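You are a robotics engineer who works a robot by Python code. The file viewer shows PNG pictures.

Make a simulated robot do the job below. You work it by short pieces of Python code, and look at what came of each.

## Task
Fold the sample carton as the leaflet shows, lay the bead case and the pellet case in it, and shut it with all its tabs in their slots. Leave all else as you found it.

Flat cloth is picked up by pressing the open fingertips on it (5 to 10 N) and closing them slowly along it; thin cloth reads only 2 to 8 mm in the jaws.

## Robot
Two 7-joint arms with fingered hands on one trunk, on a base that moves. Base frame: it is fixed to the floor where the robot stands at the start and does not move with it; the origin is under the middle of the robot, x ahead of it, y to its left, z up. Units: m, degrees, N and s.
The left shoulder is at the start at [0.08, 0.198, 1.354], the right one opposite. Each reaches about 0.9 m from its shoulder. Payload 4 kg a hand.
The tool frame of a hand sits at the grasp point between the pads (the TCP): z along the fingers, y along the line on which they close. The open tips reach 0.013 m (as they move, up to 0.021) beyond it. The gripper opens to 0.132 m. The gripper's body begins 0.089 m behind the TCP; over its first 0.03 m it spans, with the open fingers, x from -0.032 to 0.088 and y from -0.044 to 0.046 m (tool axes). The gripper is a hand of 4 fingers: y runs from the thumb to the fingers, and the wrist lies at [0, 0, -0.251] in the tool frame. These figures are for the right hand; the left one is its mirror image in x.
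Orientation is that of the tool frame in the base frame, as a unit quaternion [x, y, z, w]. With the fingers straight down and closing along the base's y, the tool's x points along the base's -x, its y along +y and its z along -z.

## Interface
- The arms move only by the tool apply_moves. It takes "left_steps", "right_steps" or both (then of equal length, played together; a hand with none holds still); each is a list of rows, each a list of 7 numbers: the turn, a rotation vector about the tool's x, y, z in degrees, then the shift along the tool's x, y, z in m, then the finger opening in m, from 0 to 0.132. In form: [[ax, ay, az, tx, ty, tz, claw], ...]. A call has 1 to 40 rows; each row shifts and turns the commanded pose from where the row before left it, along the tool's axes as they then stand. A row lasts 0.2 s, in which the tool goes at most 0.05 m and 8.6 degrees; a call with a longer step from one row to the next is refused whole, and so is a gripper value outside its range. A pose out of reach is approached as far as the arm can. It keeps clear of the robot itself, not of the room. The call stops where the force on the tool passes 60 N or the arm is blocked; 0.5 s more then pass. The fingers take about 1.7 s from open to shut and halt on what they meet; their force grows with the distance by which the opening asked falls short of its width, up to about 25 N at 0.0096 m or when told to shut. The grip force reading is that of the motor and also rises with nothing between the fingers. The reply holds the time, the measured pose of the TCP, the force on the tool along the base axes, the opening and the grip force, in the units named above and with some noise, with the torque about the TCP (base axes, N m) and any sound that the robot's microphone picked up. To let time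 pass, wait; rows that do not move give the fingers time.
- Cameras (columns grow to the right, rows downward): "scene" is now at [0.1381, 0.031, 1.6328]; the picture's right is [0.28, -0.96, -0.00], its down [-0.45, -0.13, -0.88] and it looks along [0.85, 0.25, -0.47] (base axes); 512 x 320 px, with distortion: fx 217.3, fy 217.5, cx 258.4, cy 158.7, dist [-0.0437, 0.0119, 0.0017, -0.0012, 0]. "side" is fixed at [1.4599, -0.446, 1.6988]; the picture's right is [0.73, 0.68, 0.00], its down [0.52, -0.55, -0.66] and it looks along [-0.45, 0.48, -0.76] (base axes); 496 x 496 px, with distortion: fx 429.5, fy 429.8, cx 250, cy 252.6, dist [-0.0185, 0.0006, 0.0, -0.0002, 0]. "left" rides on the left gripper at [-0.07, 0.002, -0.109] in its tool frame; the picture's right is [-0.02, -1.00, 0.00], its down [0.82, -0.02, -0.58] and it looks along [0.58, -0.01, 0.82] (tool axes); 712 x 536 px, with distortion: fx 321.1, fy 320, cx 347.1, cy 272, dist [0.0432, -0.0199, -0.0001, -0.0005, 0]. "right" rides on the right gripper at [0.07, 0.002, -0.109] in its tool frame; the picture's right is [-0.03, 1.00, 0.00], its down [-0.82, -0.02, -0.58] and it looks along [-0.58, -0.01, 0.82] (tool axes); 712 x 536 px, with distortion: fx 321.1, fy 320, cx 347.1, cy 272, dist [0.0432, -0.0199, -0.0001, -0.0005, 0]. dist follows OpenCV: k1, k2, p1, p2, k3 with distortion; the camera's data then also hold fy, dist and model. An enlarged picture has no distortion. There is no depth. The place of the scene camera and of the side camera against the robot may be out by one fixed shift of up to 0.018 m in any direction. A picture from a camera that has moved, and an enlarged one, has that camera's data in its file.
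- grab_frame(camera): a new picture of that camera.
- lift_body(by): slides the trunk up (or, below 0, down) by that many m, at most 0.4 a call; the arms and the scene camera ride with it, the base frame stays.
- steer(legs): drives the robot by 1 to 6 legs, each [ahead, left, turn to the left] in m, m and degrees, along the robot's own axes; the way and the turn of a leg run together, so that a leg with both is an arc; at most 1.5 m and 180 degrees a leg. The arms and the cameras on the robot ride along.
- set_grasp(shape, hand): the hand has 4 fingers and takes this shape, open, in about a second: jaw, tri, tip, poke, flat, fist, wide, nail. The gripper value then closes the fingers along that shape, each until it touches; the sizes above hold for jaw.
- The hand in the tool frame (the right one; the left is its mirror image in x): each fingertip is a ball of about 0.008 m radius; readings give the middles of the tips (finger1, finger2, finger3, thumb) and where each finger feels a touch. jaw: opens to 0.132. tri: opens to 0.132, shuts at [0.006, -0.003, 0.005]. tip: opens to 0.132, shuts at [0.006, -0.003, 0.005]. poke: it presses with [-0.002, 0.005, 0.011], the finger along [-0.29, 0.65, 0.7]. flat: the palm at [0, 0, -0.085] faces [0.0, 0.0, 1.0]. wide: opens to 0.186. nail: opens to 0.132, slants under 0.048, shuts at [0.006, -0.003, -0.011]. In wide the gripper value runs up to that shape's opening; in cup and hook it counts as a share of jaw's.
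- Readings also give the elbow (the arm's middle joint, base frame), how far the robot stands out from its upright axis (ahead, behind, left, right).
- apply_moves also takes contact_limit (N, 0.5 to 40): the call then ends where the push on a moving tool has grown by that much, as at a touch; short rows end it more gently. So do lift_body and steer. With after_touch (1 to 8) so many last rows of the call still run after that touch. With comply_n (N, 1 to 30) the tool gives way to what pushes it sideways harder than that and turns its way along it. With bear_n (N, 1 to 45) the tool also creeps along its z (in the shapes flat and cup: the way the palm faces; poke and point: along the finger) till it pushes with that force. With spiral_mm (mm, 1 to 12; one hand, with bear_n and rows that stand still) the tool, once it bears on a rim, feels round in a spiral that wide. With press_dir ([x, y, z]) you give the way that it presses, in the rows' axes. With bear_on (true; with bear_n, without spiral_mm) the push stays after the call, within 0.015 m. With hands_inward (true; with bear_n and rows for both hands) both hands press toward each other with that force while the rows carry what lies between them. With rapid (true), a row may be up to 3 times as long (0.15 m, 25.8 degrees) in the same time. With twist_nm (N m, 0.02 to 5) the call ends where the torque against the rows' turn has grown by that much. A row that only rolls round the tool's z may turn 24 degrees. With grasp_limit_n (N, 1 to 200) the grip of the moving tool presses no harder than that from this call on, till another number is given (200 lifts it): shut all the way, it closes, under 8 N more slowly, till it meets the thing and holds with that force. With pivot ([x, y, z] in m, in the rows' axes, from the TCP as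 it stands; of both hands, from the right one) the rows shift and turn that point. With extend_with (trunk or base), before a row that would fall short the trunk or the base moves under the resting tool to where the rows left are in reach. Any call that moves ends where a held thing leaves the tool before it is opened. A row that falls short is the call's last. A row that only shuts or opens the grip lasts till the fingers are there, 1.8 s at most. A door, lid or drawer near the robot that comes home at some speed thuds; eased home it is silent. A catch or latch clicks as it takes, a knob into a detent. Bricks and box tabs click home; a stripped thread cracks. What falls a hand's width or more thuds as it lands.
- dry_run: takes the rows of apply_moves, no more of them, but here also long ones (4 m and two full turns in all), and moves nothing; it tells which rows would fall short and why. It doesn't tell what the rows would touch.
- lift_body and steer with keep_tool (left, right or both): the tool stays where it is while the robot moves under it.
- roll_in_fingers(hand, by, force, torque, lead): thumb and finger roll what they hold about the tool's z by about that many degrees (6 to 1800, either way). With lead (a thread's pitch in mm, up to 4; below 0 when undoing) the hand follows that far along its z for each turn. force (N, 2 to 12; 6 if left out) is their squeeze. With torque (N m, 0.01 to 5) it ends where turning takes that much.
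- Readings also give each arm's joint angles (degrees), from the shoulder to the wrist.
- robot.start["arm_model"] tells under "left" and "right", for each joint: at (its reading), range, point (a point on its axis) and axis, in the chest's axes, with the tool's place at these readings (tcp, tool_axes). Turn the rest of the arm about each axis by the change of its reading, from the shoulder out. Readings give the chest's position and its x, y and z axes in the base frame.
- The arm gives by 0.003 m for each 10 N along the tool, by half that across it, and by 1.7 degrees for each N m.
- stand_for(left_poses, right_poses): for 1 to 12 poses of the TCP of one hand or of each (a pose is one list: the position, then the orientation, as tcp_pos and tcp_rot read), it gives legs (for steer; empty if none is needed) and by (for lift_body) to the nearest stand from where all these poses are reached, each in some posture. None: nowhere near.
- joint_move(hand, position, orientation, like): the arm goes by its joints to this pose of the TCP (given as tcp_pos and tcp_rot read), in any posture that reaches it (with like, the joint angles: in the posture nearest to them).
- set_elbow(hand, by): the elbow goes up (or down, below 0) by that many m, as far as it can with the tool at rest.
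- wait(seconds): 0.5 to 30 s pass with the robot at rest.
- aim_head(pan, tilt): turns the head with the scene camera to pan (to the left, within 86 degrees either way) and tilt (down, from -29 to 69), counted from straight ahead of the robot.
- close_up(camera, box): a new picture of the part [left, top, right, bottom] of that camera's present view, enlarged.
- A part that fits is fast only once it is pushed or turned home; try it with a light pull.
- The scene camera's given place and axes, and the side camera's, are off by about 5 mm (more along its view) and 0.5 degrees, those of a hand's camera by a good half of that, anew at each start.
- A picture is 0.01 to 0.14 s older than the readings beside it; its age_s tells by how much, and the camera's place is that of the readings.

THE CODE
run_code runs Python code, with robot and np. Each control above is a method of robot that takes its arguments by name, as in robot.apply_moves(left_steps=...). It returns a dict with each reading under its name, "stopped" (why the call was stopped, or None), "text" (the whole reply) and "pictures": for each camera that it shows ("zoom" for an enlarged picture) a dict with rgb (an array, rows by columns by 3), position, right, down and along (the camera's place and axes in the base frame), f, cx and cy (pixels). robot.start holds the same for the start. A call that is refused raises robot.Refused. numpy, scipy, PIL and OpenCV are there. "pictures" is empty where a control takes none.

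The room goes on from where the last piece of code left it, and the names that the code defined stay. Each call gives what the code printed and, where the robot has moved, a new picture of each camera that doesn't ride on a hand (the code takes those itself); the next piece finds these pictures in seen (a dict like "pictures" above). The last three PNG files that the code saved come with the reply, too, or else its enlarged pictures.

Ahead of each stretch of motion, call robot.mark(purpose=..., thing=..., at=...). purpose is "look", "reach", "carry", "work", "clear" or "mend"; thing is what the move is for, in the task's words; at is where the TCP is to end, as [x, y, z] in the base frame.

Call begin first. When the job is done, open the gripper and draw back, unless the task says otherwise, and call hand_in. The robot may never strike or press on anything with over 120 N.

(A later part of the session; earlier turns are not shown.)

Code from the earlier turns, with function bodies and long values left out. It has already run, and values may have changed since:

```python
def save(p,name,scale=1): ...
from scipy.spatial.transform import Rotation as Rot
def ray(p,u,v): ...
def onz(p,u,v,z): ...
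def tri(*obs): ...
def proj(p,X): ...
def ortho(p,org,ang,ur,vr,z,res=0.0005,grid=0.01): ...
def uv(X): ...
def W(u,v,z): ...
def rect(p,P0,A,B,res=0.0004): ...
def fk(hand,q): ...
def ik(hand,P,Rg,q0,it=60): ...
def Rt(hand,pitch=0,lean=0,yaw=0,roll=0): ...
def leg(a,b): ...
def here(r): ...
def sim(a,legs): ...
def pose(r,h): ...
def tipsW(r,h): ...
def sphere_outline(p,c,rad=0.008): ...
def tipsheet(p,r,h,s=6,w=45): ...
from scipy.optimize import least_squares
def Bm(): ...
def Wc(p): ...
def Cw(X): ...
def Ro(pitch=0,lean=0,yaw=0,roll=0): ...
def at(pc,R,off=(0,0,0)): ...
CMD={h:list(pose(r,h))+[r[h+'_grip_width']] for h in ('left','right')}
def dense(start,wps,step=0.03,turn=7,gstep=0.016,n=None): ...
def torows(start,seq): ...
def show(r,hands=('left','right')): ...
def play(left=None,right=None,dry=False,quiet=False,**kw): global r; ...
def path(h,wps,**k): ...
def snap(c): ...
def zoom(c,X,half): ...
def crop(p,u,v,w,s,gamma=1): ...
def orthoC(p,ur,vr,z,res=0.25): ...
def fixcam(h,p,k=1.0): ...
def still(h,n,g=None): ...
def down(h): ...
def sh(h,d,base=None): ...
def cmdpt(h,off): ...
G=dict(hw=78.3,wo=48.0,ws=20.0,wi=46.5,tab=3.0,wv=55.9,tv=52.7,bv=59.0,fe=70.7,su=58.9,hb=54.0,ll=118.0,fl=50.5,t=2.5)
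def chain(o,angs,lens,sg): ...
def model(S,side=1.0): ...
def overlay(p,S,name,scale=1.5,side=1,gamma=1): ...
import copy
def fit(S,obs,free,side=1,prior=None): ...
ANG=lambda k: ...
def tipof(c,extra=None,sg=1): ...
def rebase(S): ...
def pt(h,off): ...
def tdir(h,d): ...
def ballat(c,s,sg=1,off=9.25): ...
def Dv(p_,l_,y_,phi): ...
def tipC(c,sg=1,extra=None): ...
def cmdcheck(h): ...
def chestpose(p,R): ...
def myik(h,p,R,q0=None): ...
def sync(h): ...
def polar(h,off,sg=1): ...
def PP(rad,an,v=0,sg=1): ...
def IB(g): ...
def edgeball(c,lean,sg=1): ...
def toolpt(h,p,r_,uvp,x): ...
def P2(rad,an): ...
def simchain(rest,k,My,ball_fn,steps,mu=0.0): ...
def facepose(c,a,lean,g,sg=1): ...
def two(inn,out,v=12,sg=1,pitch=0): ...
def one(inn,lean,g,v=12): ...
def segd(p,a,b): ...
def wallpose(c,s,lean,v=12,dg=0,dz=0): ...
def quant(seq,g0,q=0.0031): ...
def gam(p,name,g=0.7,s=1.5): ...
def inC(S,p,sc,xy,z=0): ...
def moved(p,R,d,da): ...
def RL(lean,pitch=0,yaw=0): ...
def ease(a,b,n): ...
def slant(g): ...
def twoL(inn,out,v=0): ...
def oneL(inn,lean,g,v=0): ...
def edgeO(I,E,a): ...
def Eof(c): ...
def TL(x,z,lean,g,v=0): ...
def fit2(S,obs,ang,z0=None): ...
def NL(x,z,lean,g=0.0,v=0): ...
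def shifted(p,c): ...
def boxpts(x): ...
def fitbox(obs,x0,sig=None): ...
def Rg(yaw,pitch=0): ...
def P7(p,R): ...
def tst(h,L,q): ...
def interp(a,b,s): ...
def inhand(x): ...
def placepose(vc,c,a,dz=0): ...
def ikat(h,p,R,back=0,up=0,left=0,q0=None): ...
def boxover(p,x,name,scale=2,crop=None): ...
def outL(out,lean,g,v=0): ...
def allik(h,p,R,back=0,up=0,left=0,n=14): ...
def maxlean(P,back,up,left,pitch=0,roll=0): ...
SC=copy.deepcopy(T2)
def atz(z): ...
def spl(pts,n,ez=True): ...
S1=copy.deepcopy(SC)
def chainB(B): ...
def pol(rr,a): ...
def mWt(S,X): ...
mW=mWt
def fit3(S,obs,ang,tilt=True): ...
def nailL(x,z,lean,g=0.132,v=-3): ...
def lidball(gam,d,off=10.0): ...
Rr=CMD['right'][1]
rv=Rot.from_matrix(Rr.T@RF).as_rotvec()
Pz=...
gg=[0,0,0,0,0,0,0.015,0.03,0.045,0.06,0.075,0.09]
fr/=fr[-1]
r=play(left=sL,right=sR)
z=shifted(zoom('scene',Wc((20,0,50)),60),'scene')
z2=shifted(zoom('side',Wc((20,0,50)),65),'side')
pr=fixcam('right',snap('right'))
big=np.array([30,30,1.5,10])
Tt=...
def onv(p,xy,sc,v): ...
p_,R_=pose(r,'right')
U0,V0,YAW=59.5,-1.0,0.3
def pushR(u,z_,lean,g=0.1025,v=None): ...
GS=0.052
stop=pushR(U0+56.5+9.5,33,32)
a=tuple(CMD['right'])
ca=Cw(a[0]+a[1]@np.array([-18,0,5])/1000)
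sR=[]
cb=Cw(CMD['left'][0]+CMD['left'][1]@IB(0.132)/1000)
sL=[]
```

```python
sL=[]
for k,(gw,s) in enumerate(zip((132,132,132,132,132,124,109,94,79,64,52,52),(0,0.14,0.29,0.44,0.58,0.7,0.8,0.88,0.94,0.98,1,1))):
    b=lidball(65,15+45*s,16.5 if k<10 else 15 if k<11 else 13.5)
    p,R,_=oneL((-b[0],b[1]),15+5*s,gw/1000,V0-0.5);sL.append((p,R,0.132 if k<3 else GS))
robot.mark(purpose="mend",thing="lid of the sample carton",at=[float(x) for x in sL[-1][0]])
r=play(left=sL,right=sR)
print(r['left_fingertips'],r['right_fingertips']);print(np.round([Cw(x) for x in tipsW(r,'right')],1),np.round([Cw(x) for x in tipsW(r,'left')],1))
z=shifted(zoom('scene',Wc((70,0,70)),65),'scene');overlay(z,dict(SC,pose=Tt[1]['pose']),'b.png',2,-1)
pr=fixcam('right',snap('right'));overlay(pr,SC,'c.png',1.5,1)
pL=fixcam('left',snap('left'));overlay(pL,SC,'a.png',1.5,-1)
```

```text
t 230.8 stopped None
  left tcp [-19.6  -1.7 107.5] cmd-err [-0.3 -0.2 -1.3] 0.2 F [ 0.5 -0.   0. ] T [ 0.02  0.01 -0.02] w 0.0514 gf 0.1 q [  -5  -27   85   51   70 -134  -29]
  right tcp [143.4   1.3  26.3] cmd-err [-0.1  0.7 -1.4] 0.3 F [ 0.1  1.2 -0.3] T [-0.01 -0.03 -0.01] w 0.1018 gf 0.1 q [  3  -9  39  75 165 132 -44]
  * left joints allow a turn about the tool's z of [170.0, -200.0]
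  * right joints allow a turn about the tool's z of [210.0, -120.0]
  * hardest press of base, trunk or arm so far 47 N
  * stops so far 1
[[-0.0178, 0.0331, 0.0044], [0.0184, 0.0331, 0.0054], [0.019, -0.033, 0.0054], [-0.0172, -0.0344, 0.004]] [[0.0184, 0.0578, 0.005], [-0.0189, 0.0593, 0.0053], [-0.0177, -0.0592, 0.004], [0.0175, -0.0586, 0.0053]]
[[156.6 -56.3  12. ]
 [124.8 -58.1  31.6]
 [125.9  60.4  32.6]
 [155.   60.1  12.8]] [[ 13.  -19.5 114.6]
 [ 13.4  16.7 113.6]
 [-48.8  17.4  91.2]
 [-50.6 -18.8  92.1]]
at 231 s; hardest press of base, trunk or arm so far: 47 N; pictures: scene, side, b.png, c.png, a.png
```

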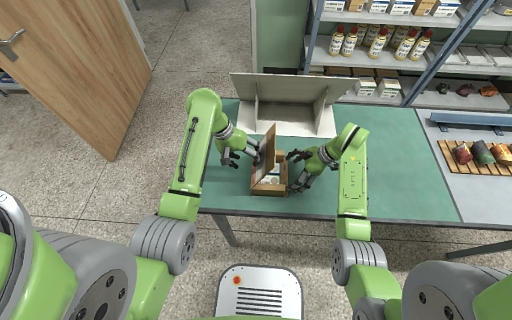

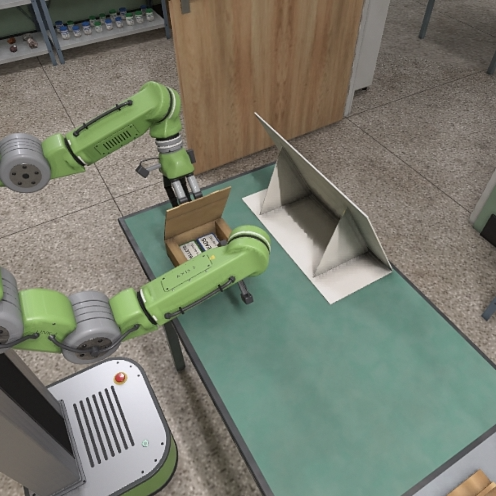

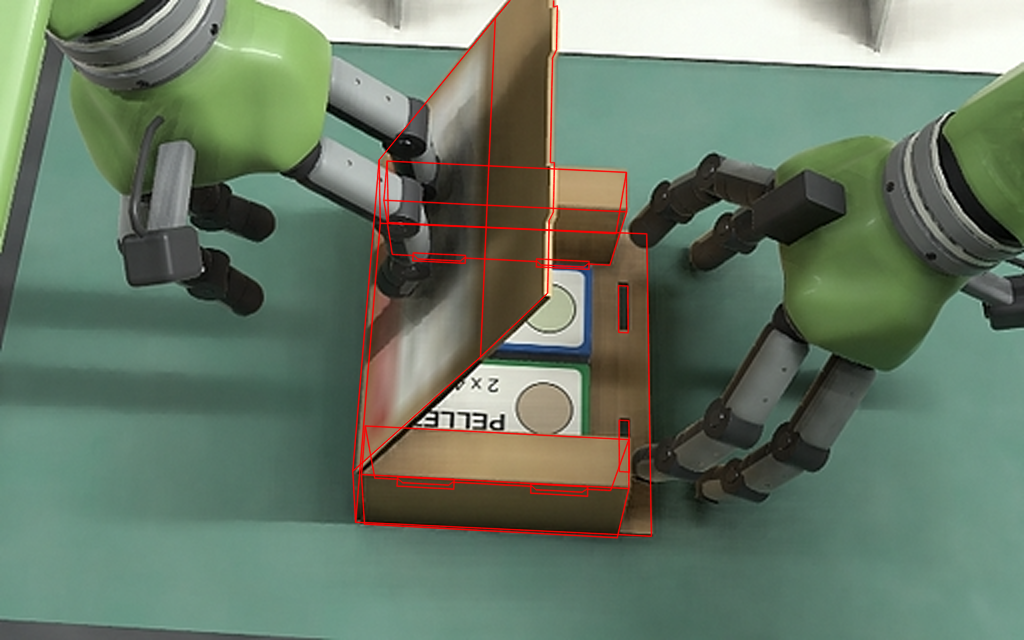

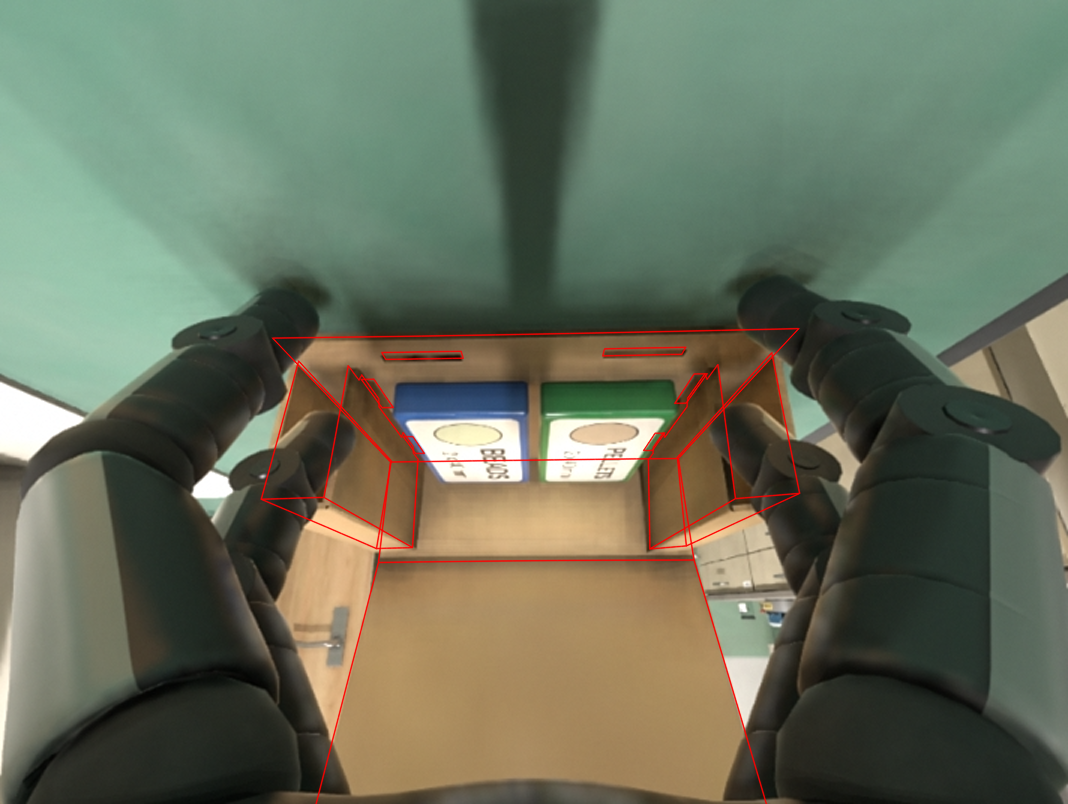

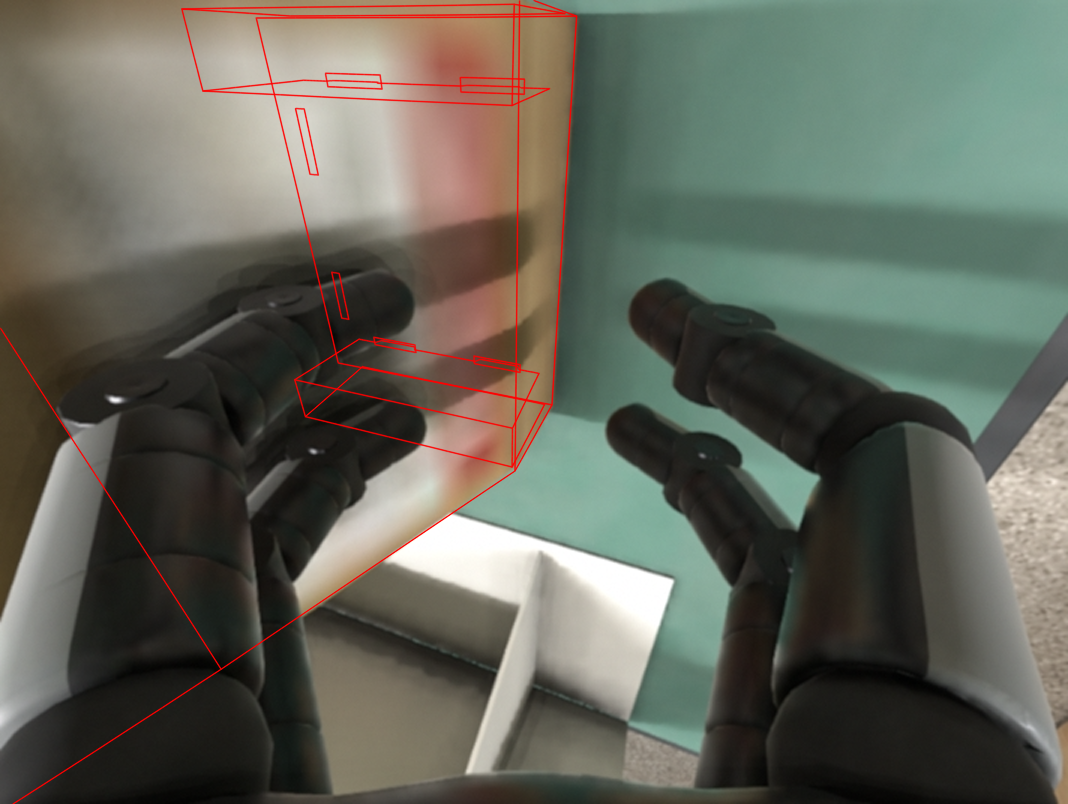

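```python
B2p=np.array([U0-57.3,55.6])
def lidL(gm,d,lean=20,off=None,dz=0):
    b=lidball(gm,d,np.interp(gm,[0,65],[11.6,10]) if off is None else off);return oneL((-b[0],b[1]+dz),lean,GS,V0-0.5)
sL=[lidL(gm,60-7.5*(65-gm)/38,dz=0.8) for gm in (64,60,55,49,43,37,32,28.5,27)]
robot.mark(purpose="work",thing="lid of the sample carton",at=[float(x) for x in sL[-1][0]])
play(left=sL,dry=True)
r=play(left=sL);show(r,('right',))
SC['B']=[91,62,0]
z=shifted(zoom('scene',Wc((70,0,70)),65),'scene');overlay(z,dict(SC,pose=Tt[1]['pose']),'b.png',2,-1)
pr=fixcam('right',snap('right'));overlay(pr,SC,'c.png',1.5,1)
pL=fixcam('left',snap('left'));overlay(pL,SC,'a.png',1.5,-1)
```

```text
9 rows: every row is in reach
left fingertips at the last pose, as now bent (base frame): [[0.867, -0.028, 0.95], [0.877, 0.006, 0.95], [0.818, 0.024, 0.927], [0.807, -0.01, 0.927]]
t 233.0 stopped None
  left tcp [11.4 -0.8 82.9] cmd-err [ 1.   0.7 -0.1] 0.2 F [-1.5 -0.7  3.1] T [ 0.05 -0.11 -0.02] w 0.0523 gf 0.1 q [  -9  -25   80   51   65 -127  -30]
  * left_touch [[-0.0181, 0.0339, 0.0138], [0.0188, 0.035, 0.0146], None, None]
  * right_touch [None, [-0.0248, 0.0591, 0.0088], [-0.0257, -0.0587, 0.0094], None]
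  * left joints allow a turn about the tool's z of [170.0, -210.0]
  * hardest press of base, trunk or arm so far 47 N
  * stops so far 1
t 233.0 stopped None
  right tcp [143.3   1.   26.5] cmd-err [-0.1  0.4 -1.2] 0.3 F [ 0.8  0.1 -0.5] T [-0.02 -0.01  0.  ] w 0.1029 gf 0.2 q [  3  -9  39  75 165 132 -44]
  * left_touch [[-0.0181, 0.0339, 0.0138], [0.0188, 0.035, 0.0146], None, None]
  * right_touch [None, [-0.0248, 0.0591, 0.0088], [-0.0257, -0.0587, 0.0094], None]
  * left joints allow a turn about the tool's z of [170.0, -210.0]
  * hardest press of base, trunk or arm so far 47 N
  * stops so far 1
at 233 s; hardest press of base, trunk or arm so far: 47 N; pictures: scene, side, b.png, c.png, a.png
```

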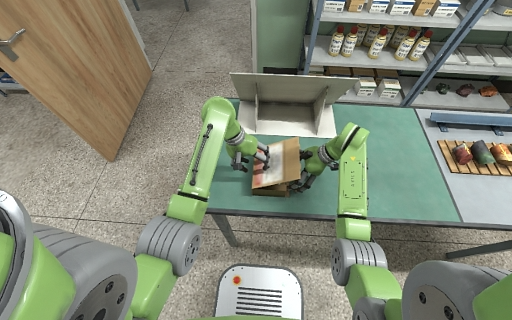

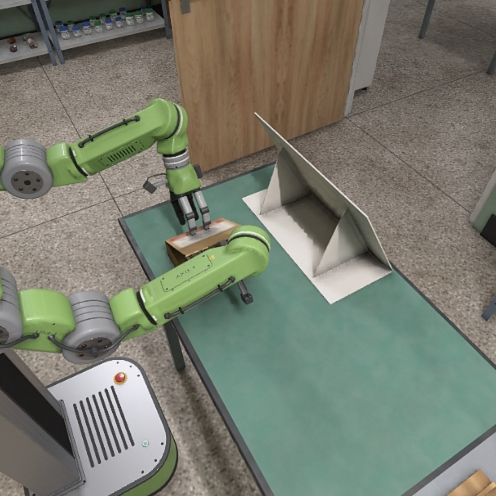

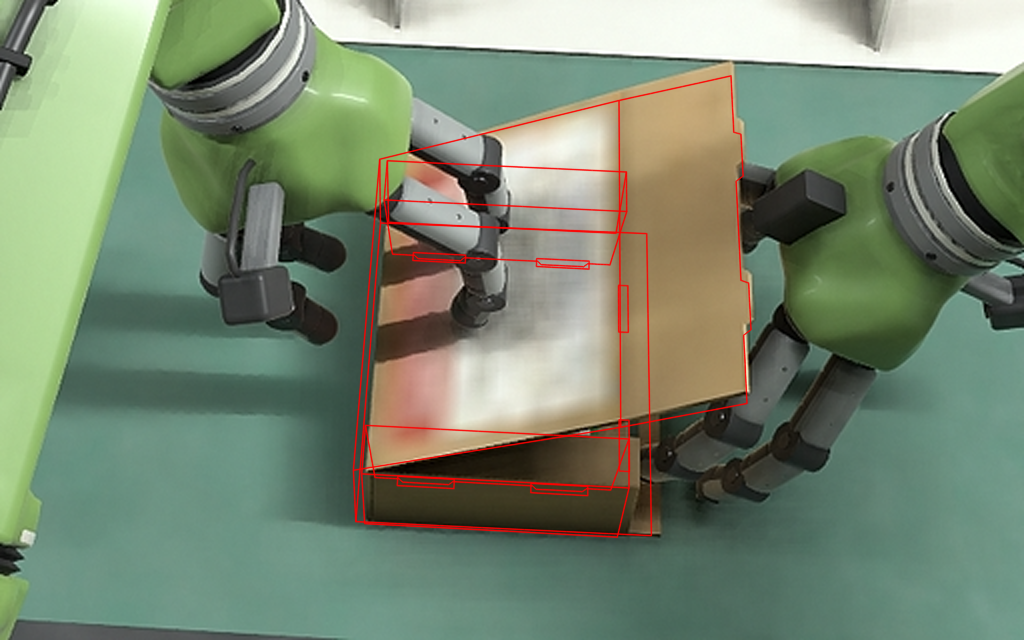

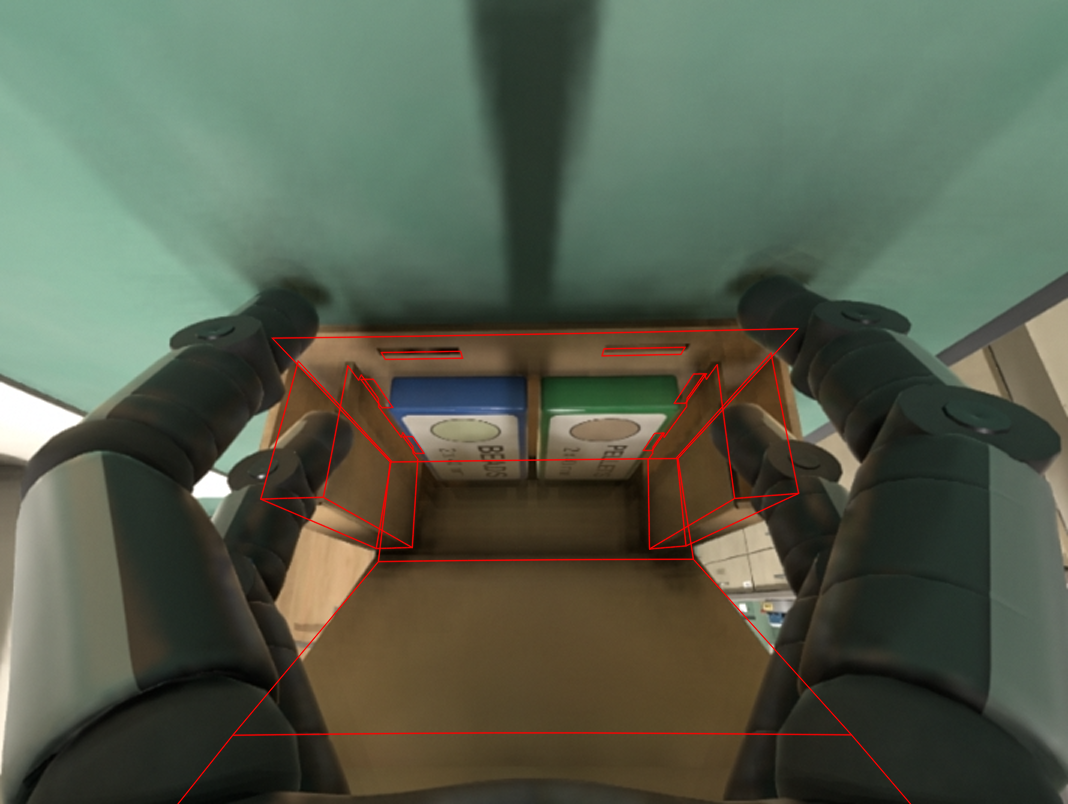

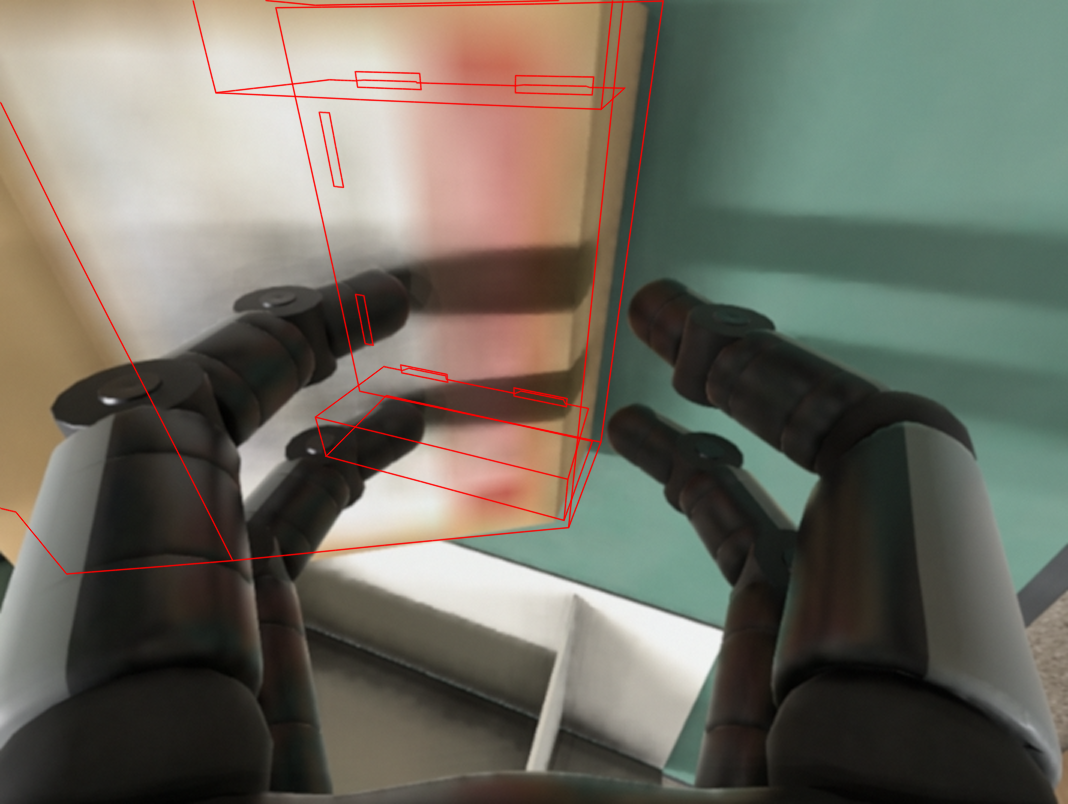

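```python
U0=63.0;B2p=np.array([U0-58.3,55.6])
sR=[pushR(u,z_,L) for u,z_,L in ((138,33.5,32),(160,37,31),(180,45,29),(193,59,26),(197,75,23),(194,88,20),(184,95,17),(172,93,15),(165,86,14),(163,82,14))]
sL=[lidL(gm,51.5-3.5*(29.5-gm)/26.5,off=np.interp(gm,[0,30],[10.8,10]),dz=0.3) for gm in (29,27,22.5,17,11.5,7,4.2,3.2,3.2,3.2)]
robot.mark(purpose="work",thing="lid of the sample carton",at=[float(x) for x in sL[-1][0]])
play(left=sL,right=sR,dry=True)
r=play(left=sL,right=sR)
SC['B']=[91,86,0];SC['pose'][0]=U0
print(np.round([Cw(x) for x in tipsW(r,'right')],1),np.round([Cw(x) for x in tipsW(r,'left')],1))
z=shifted(zoom('scene',Wc((80,0,50)),55),'scene');overlay(z,dict(SC,pose=[U0-2.3,-2.4,-2.7,-90]),'b.png',2,-1)
pr=fixcam('right',snap('right'));overlay(pr,SC,'c.png',1.5,-1)
pL=fixcam('left',snap('left'));overlay(pL,SC,'a.png',1.5,-1)
```

```text
10 rows: every row is in reach
left fingertips at the last pose, as now bent (base frame): [[0.875, -0.031, 0.929], [0.886, 0.004, 0.929], [0.825, 0.022, 0.906], [0.814, -0.012, 0.906]]
right fingertips at the last pose, as now bent (base frame): [[1.003, -0.109, 0.932], [0.969, -0.1, 0.941], [1.003, 0.013, 0.942], [1.037, 0.003, 0.933]]
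t 235.6 stopped None
  left tcp [16.6 -1.5 60.9] cmd-err [-1.8 -0.  -1.4] 0.2 F [-1.8  1.7  3.8] T [-0.07 -0.14  0.  ] w 0.0523 gf 0.0 q [ -10  -23   73   54   63 -123  -32]
  right tcp [183.    1.9  81.1] cmd-err [ 1.3  1.3 -1.4] 0.2 F [ 0.6 -0.2  0.3] T [ 0.01 -0.01  0.03] w 0.103 gf 0.1 q [ -2 -13  55  73 133 151 -55]
  * left_touch [[-0.0196, 0.0339, 0.0151], None, None, None]
  * left joints allow a turn about the tool's z of [160.0, -210.0]
  * right joints allow a turn about the tool's z of [230.0, -130.0]
  * hardest press of base, trunk or arm so far 47 N
  * stops so far 1
[[199.8 -55.8  71.7]
 [165.  -58.3  79.2]
 [163.6  61.6  80.7]
 [198.5  60.6  71.7]] [[ 50.6 -18.9  67.8]
 [ 51.4  16.7  67. ]
 [-13.5  15.8  44.7]
 [-14.4 -18.6  45.4]]
at 236 s; hardest press of base, trunk or arm so far: 47 N; pictures: scene, side, b.png, c.png, a.png
```

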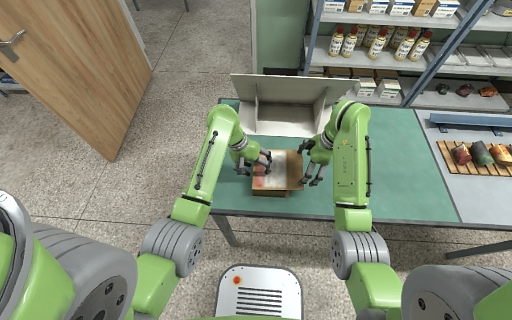

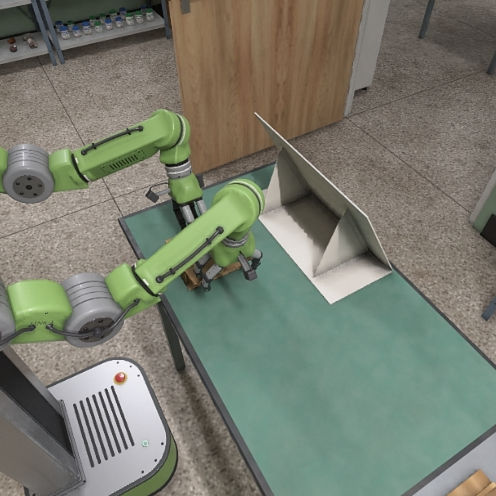

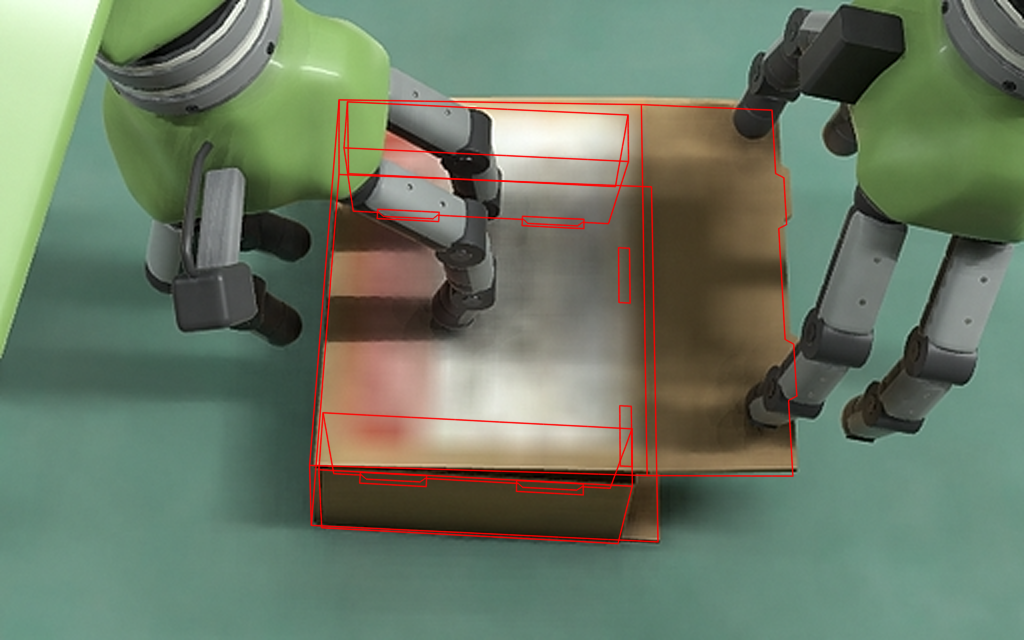

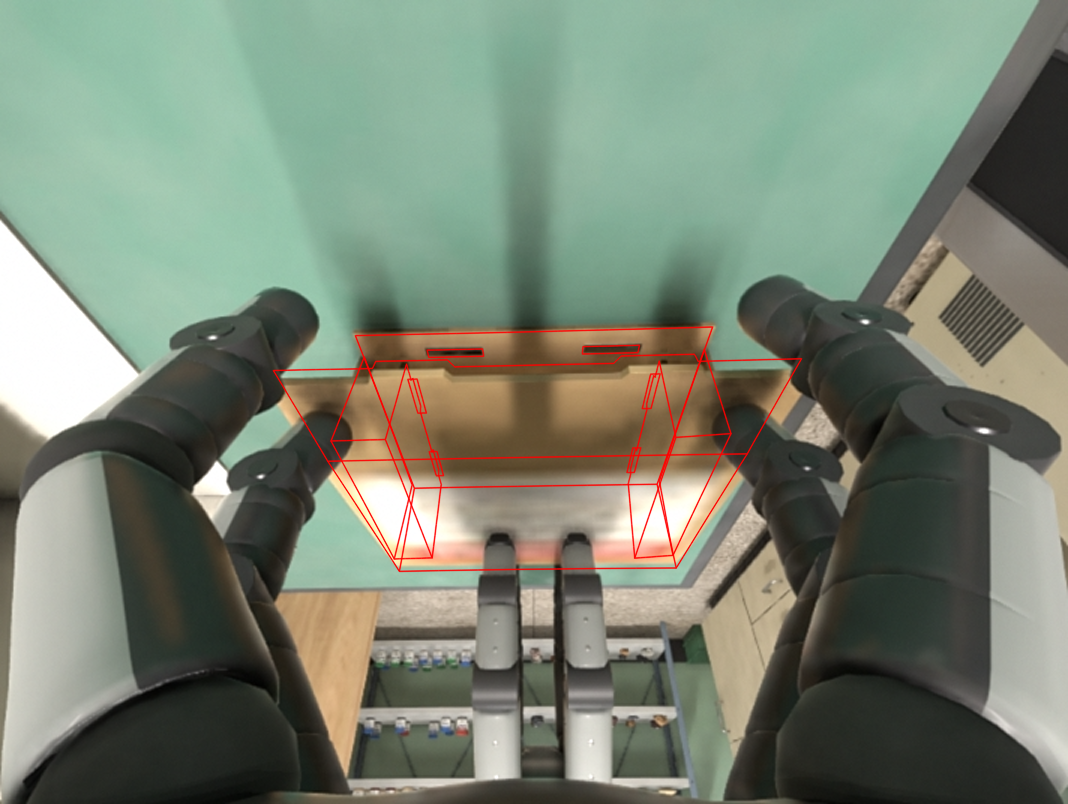

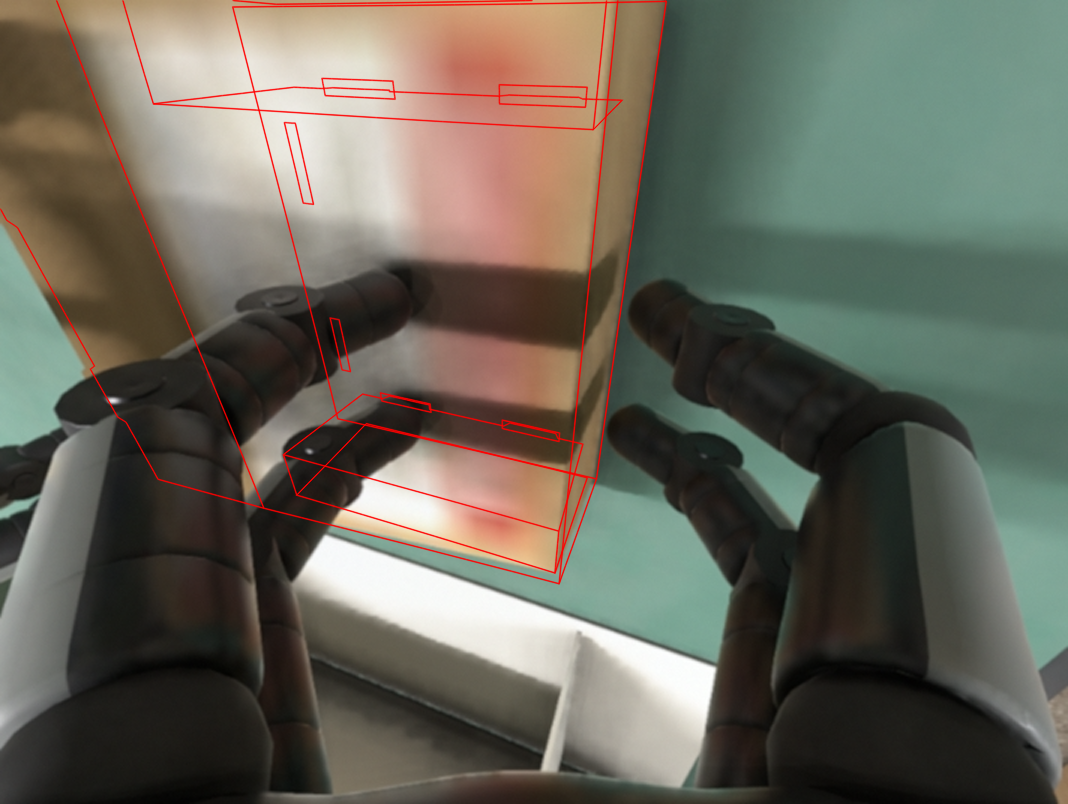

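```python
za=shifted(zoom('scene',Wc((90,-78,35)),36),'scene');save(za,'a.png',2.4)
zb=fixcam('right',robot.close_up(camera='right',box=[170,190,550,400])['pictures']['zoom']);save(zb,'b.png',1400/zb['rgb'].shape[1]);print(zb['rgb'].shape,za['rgb'].shape)
save(pL,'c.png',1.5)
```

```text
(539, 712, 3) (320, 512, 3)
at 236 s; hardest press of base, trunk or arm so far: 47 N; pictures: a.png, b.png, c.png
```

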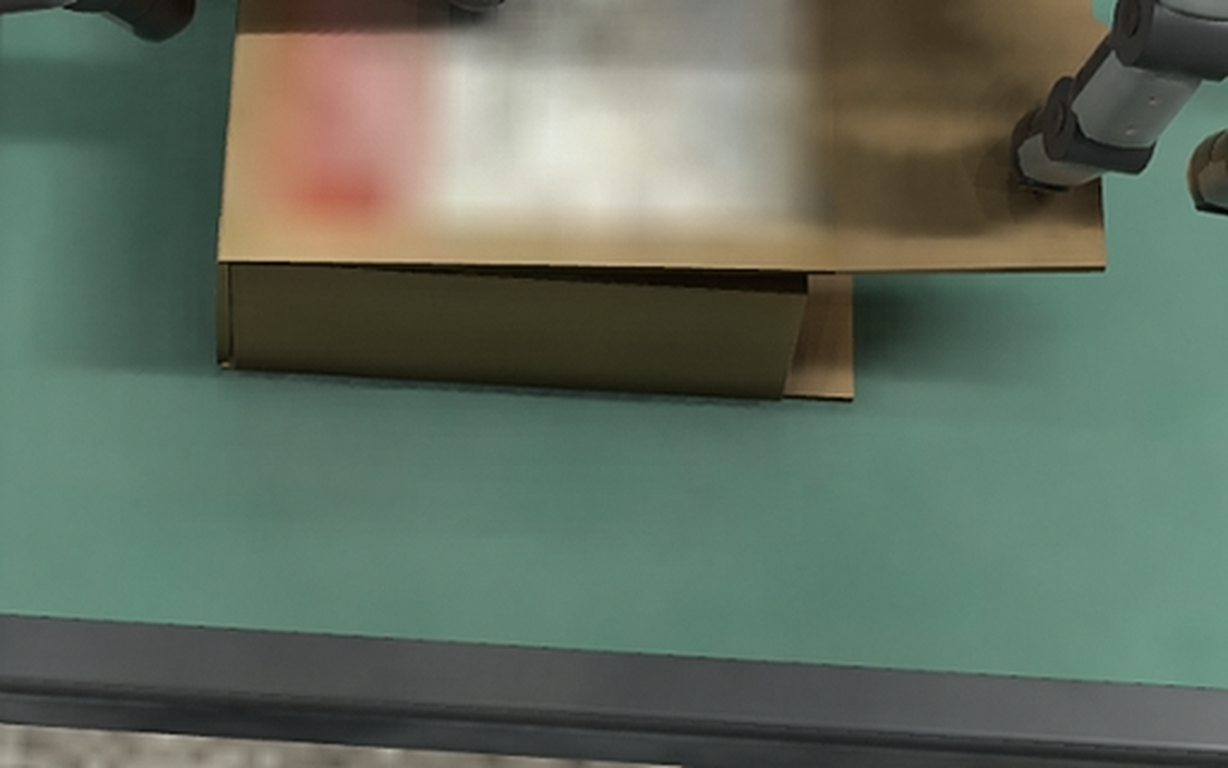

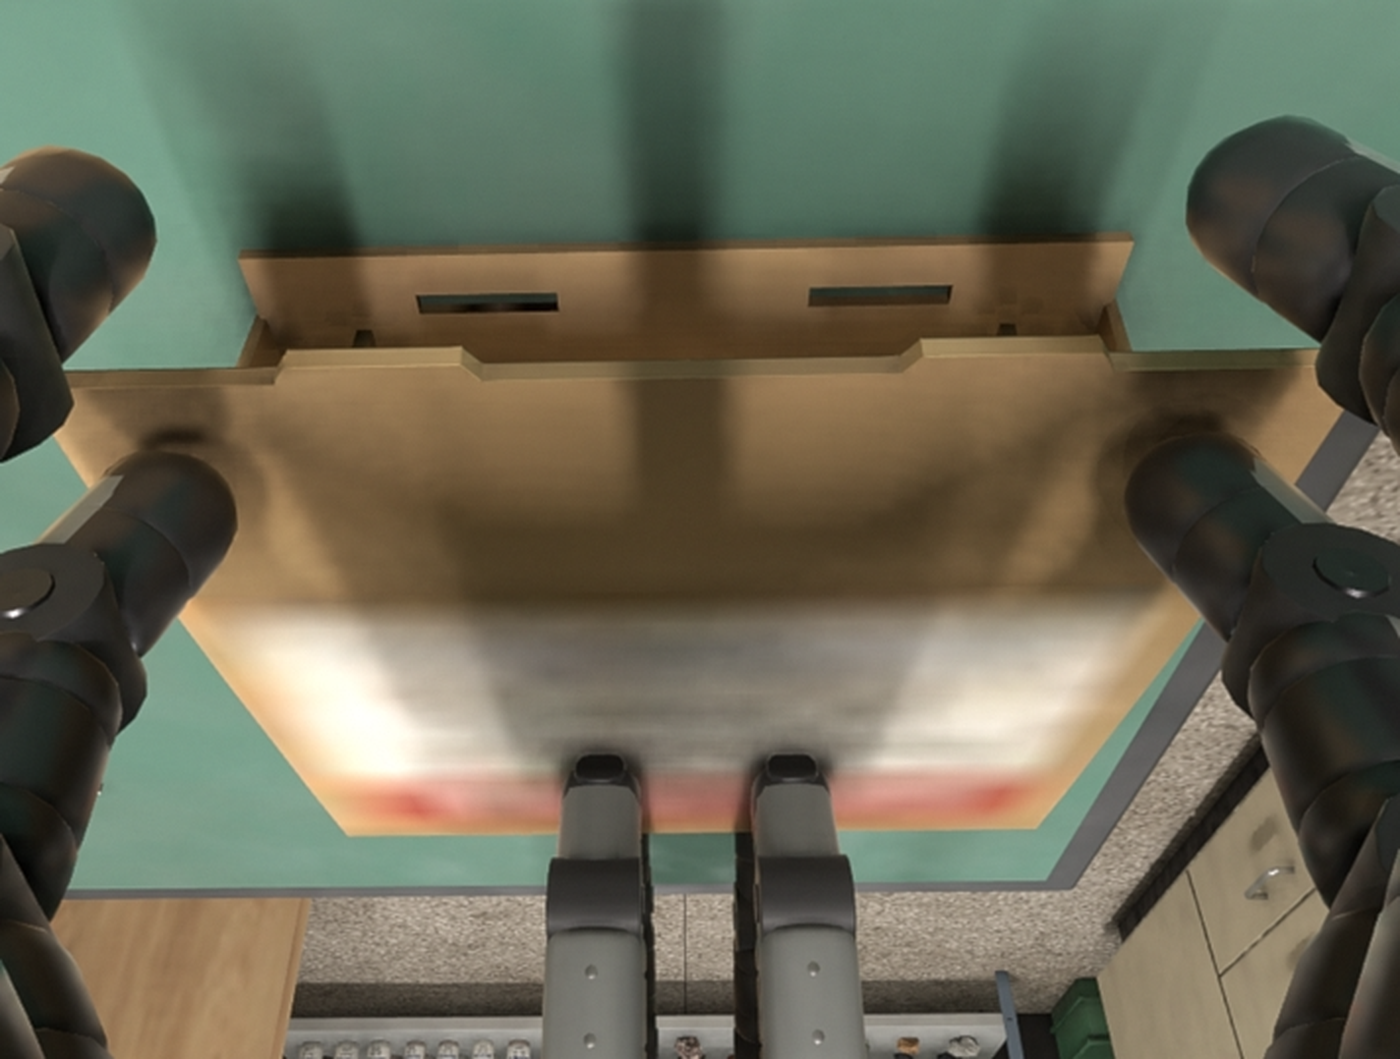

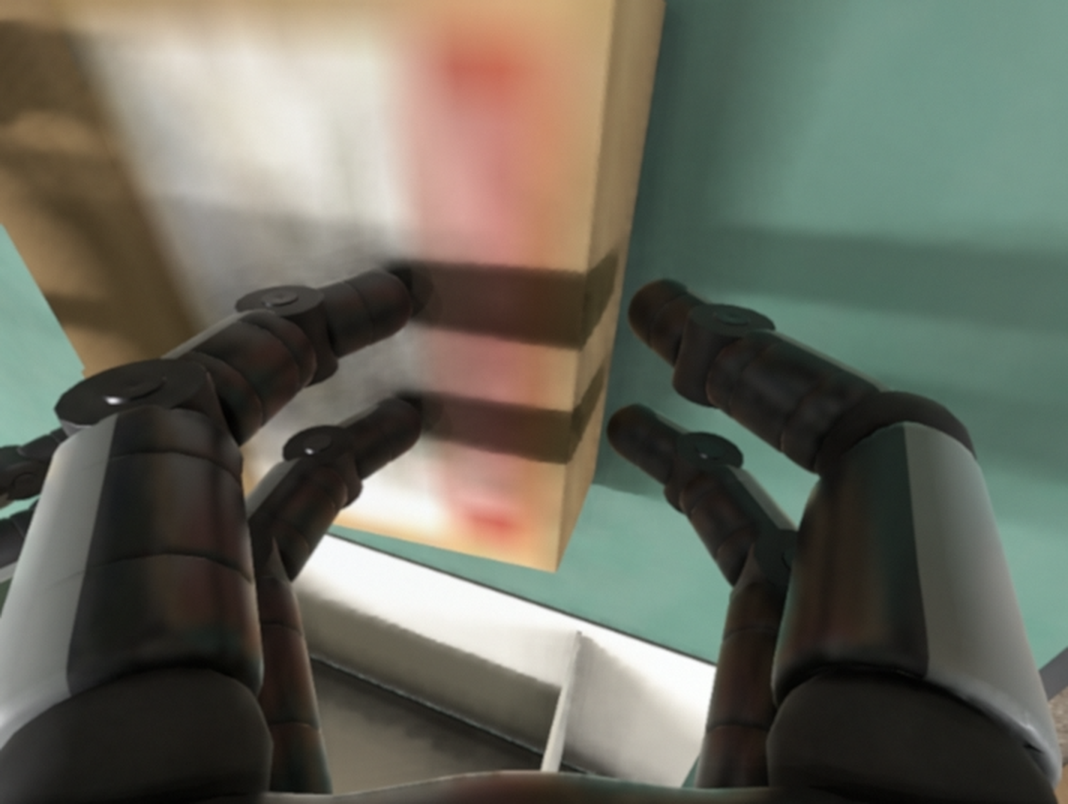

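```python
def fitG(S,obs,ang,gk,gsig):
    n=len(obs);G0=dict(G);x0=np.r_[[S[k][i] for k,i in ang],[G[k] for k in gk],np.concatenate([o[3] for o in obs])].astype(float);m=len(ang)+len(gk)
    def mk(x,j):
        T=copy.deepcopy(S)
        for (k,i),v in zip(ang,x): T[k][i]=float(v)
        for k,v in zip(gk,x[len(ang):]): G[k]=float(v)
        T['pose']=[float(y) for y in x[m+4*j:m+4*j+4]];return T
    def res(x):
        e=[]
        for j,(p,sc,D,p0,sg) in enumerate(obs):
            T=mk(x,j);NN={s:model(T,s)[0] for s in (1,0,-1)}
            for nme,xy in D.items():
                s={'+':1,'-':-1,'=':0}[nme[-1]]
                e+=list(proj(p,mW(T,NN[s][nme[:-1]]))[0]-((np.array(xy)+0.5)/sc-0.5))
            e+=list((np.array(T['pose'])-p0)/sg)
        return np.r_[e,(x[:len(ang)]-x0[:len(ang)])/30,(x[len(ang):m]-x0[len(ang):m])/gsig]
    s=least_squares(res,x0);Ts=[mk(s.x,j) for j in range(n)];Gn=dict(G);G.update(G0)
    print('B',np.round(Ts[0]['B'],1),{k:round(Gn[k],1) for k in gk},[np.round(T['pose'],1).tolist() for T in Ts],'res',np.round(s.fun,1));return Ts,Gn
sb=1400/712
Db={'Fl+':(241,259),'Fr+':(1133,241),'Fso1l+':(416,295),'Fso2l+':(557,293),'Fso2r+':(809,288),'Fso1r+':(952,285),'Fsi1l+':(420,313),'Fsi1r+':(949,303),'B2l-':(346,836),'B2r-':(1037,828),
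    'Bto0l-':(274,384),'Bti0l-':(481,380),'Bti0r-':(902,372),'Bto0r-':(1113,366),'Btol-':(285,364),'Btil-':(463,361),'Btir-':(921,354),'Btor-':(1103,350)}
Da={'B2r-':(219,261),'B1r-':(219,365),'B3r-':(835,270),'B4r-':(1105,267),'Fr+':(854,397),'R2f-':(807,294),'R1f-':(782,400)}
Dl={'B2l-':(555,572),'B1l-':(594,483)}
pp=np.array([U0,V0,0.4,-89.7])
Tg,Gn=fitG(SC,[(zb,sb,Db,pp,np.array([10,10,2,5])),(za,2.4,Da,pp+[-2.3,-1.4,-3,-0.3],np.array([5,2,2,1])),(pL,1.5,Dl,pp,np.array([2,2,1,1]))],ANG('B'),['hb','ll','fl','wv','tab','wo'],np.array([3,3,3,1,1,1]))
```

```text
B [92.3 81.5  0. ] {'hb': 50.7, 'll': 117.0, 'fl': 50.0, 'wv': 55.8, 'tab': 3.1, 'wo': 48.2} [[65.4, -1.1, 2.3, -90.0], [62.3, -2.0, -1.8, -90.3], [63.4, 0.1, -0.2, -90.2]] res [-1.4 -0.2  0.4 -0.1  0.7  0.3  0.1 -0.1  0.4  0.  -0.3  0.2  0.8  0.4 -0.8  0.5  1.2 -0.5 -0.6 -0.2 -0.5 -0.8  2.4 -0.7 -2.3 -0.4  0.7  0.7 -1.9  0.6  1.4
  0.4 -1.7 -0.2  1.6  0.1  0.2 -0.   1.  -0.1  0.8  0.1 -0.6 -0.2  0.  -0.3 -0.8 -0.6  0.5  0.4  0.4  0.3 -0.4  0.4  0.3  0.2  0.4 -0.3  0.3  1.9 -0.4 -2.2
  0.2  0.5 -0.6 -0.5  0.  -0.1  0.  -1.1 -0.3 -0.2 -0.1  0.1  0.2]
at 236 s; hardest press of base, trunk or arm so far: 47 N; pictures: none, as the robot has not moved
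```

```python
G.update(hb=50.8,ll=117.5,fl=50.0);U0=63.0;YAW=0.0;SC['pose']=[U0,V0,0.4,-90];SC['B']=[92,82,0]
eR=np.array([1.0,-1.2])
def flapR(th,c,B3=(60,52.4),lean=14):
    t=np.radians(th);off=np.interp(th,[0,45],[10.8,9.25])
    b=np.array([U0+B3[0],B3[1]])+c*np.array([np.cos(t),-np.sin(t)])+off*np.array([np.sin(t),np.cos(t)])-eR
    return pushR(b[0],b[1],lean,v=V0)
ths=[-22,-10,0,8,16,25,34,43,51,56,58]
sR=[pushR(161.5,77,14,v=V0),pushR(161,70,14,v=V0)]+[flapR(t,39-2.5*t/58) for t in ths[2:]]
L0=tuple(CMD['left']);L1=(sh('left',(9,0,-1.0)),L0[1],L0[2])
sL=[L0,L0]+[interp(L0,L1,s) for s in (0.15,0.45,0.8,1)]
print([np.round(Cw(p+R@np.array([-18,0,5])/1000)[[0,2]]).tolist() for p,R,g in sR])
robot.mark(purpose="work",thing="front flap of the sample carton",at=[float(x) for x in sR[-1][0]])
play(left=sL,right=sR,dry=True)
r=play(left=sL,right=sR)
SC['B']=[91,89,58]
def look(tag=''):
    global za,zb,pL
    print(np.round([Cw(x) for x in tipsW(r,'right')],1).tolist(),np.round([Cw(x) for x in tipsW(r,'left')],1).tolist())
    za=shifted(zoom('scene',Wc((85,-60,35)),36),'scene');overlay(za,dict(SC,pose=list(np.array(SC['pose'])+[-1.2,-1,-2.2,-0.3])),'a.png',2.4,-1)
    zb=fixcam('right',robot.close_up(camera='right',box=[170,190,550,476])['pictures']['zoom']);save(zb,'b.png',sb)
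    pL=fixcam('left',snap('left'));overlay(pL,SC,'c.png',1.5,-1)
look()
```

```text
[[161.0, 77.0], [161.0, 70.0], [161.0, 64.0], [162.0, 59.0], [162.0, 53.0], [161.0, 47.0], [159.0, 41.0], [156.0, 35.0], [152.0, 31.0], [150.0, 28.0], [149.0, 28.0]]
11 rows: every row is in reach
left fingertips at the last pose, as now bent (base frame): [[0.884, -0.033, 0.928], [0.895, 0.001, 0.928], [0.833, 0.02, 0.905], [0.823, -0.015, 0.905]]
right fingertips at the last pose, as now bent (base frame): [[0.989, -0.106, 0.878], [0.955, -0.098, 0.886], [0.99, 0.017, 0.888], [1.023, 0.006, 0.879]]
t 238.3 stopped None
  left tcp [27.6 -2.4 61.3] cmd-err [ 0.2 -0.9 -0. ] 0.3 F [-0.2 -0.1  0.7] T [-0.01 -0.02  0.03] w 0.0525 gf 0.1 q [ -12  -22   73   54   62 -123  -31]
  right tcp [169.3   0.8  30.7] cmd-err [1.5 1.8 2.7] 0.4 F [2.7 0.9 4.9] T [-0.05  0.11  0.03] w 0.103 gf 0.2 q [ -4 -10  43  77 142 138 -45]
  * left_touch [None, None, [0.0176, -0.0285, 0.0072], [-0.0183, -0.0283, 0.0086]]
  * right_touch [None, [-0.0225, 0.0631, 0.0134], [-0.0229, -0.0636, 0.0142], None]
  * left joints allow a turn about the tool's z of [160.0, -210.0]
  * right joints allow a turn about the tool's z of [220.0, -130.0]
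  * hardest press of base, trunk or arm so far 47 N
  * stops so far 1
[[185.9, -57.0, 21.1], [150.6, -57.6, 30.1], [150.2, 60.6, 30.5], [185.0, 59.4, 21.4]] [[61.0, -20.4, 67.5], [61.3, 15.7, 67.4], [-4.0, 15.8, 45.3], [-3.4, -19.4, 45.8]]
at 238 s; hardest press of base, trunk or arm so far: 47 N; pictures: scene, side, a.png, b.png, c.png
```

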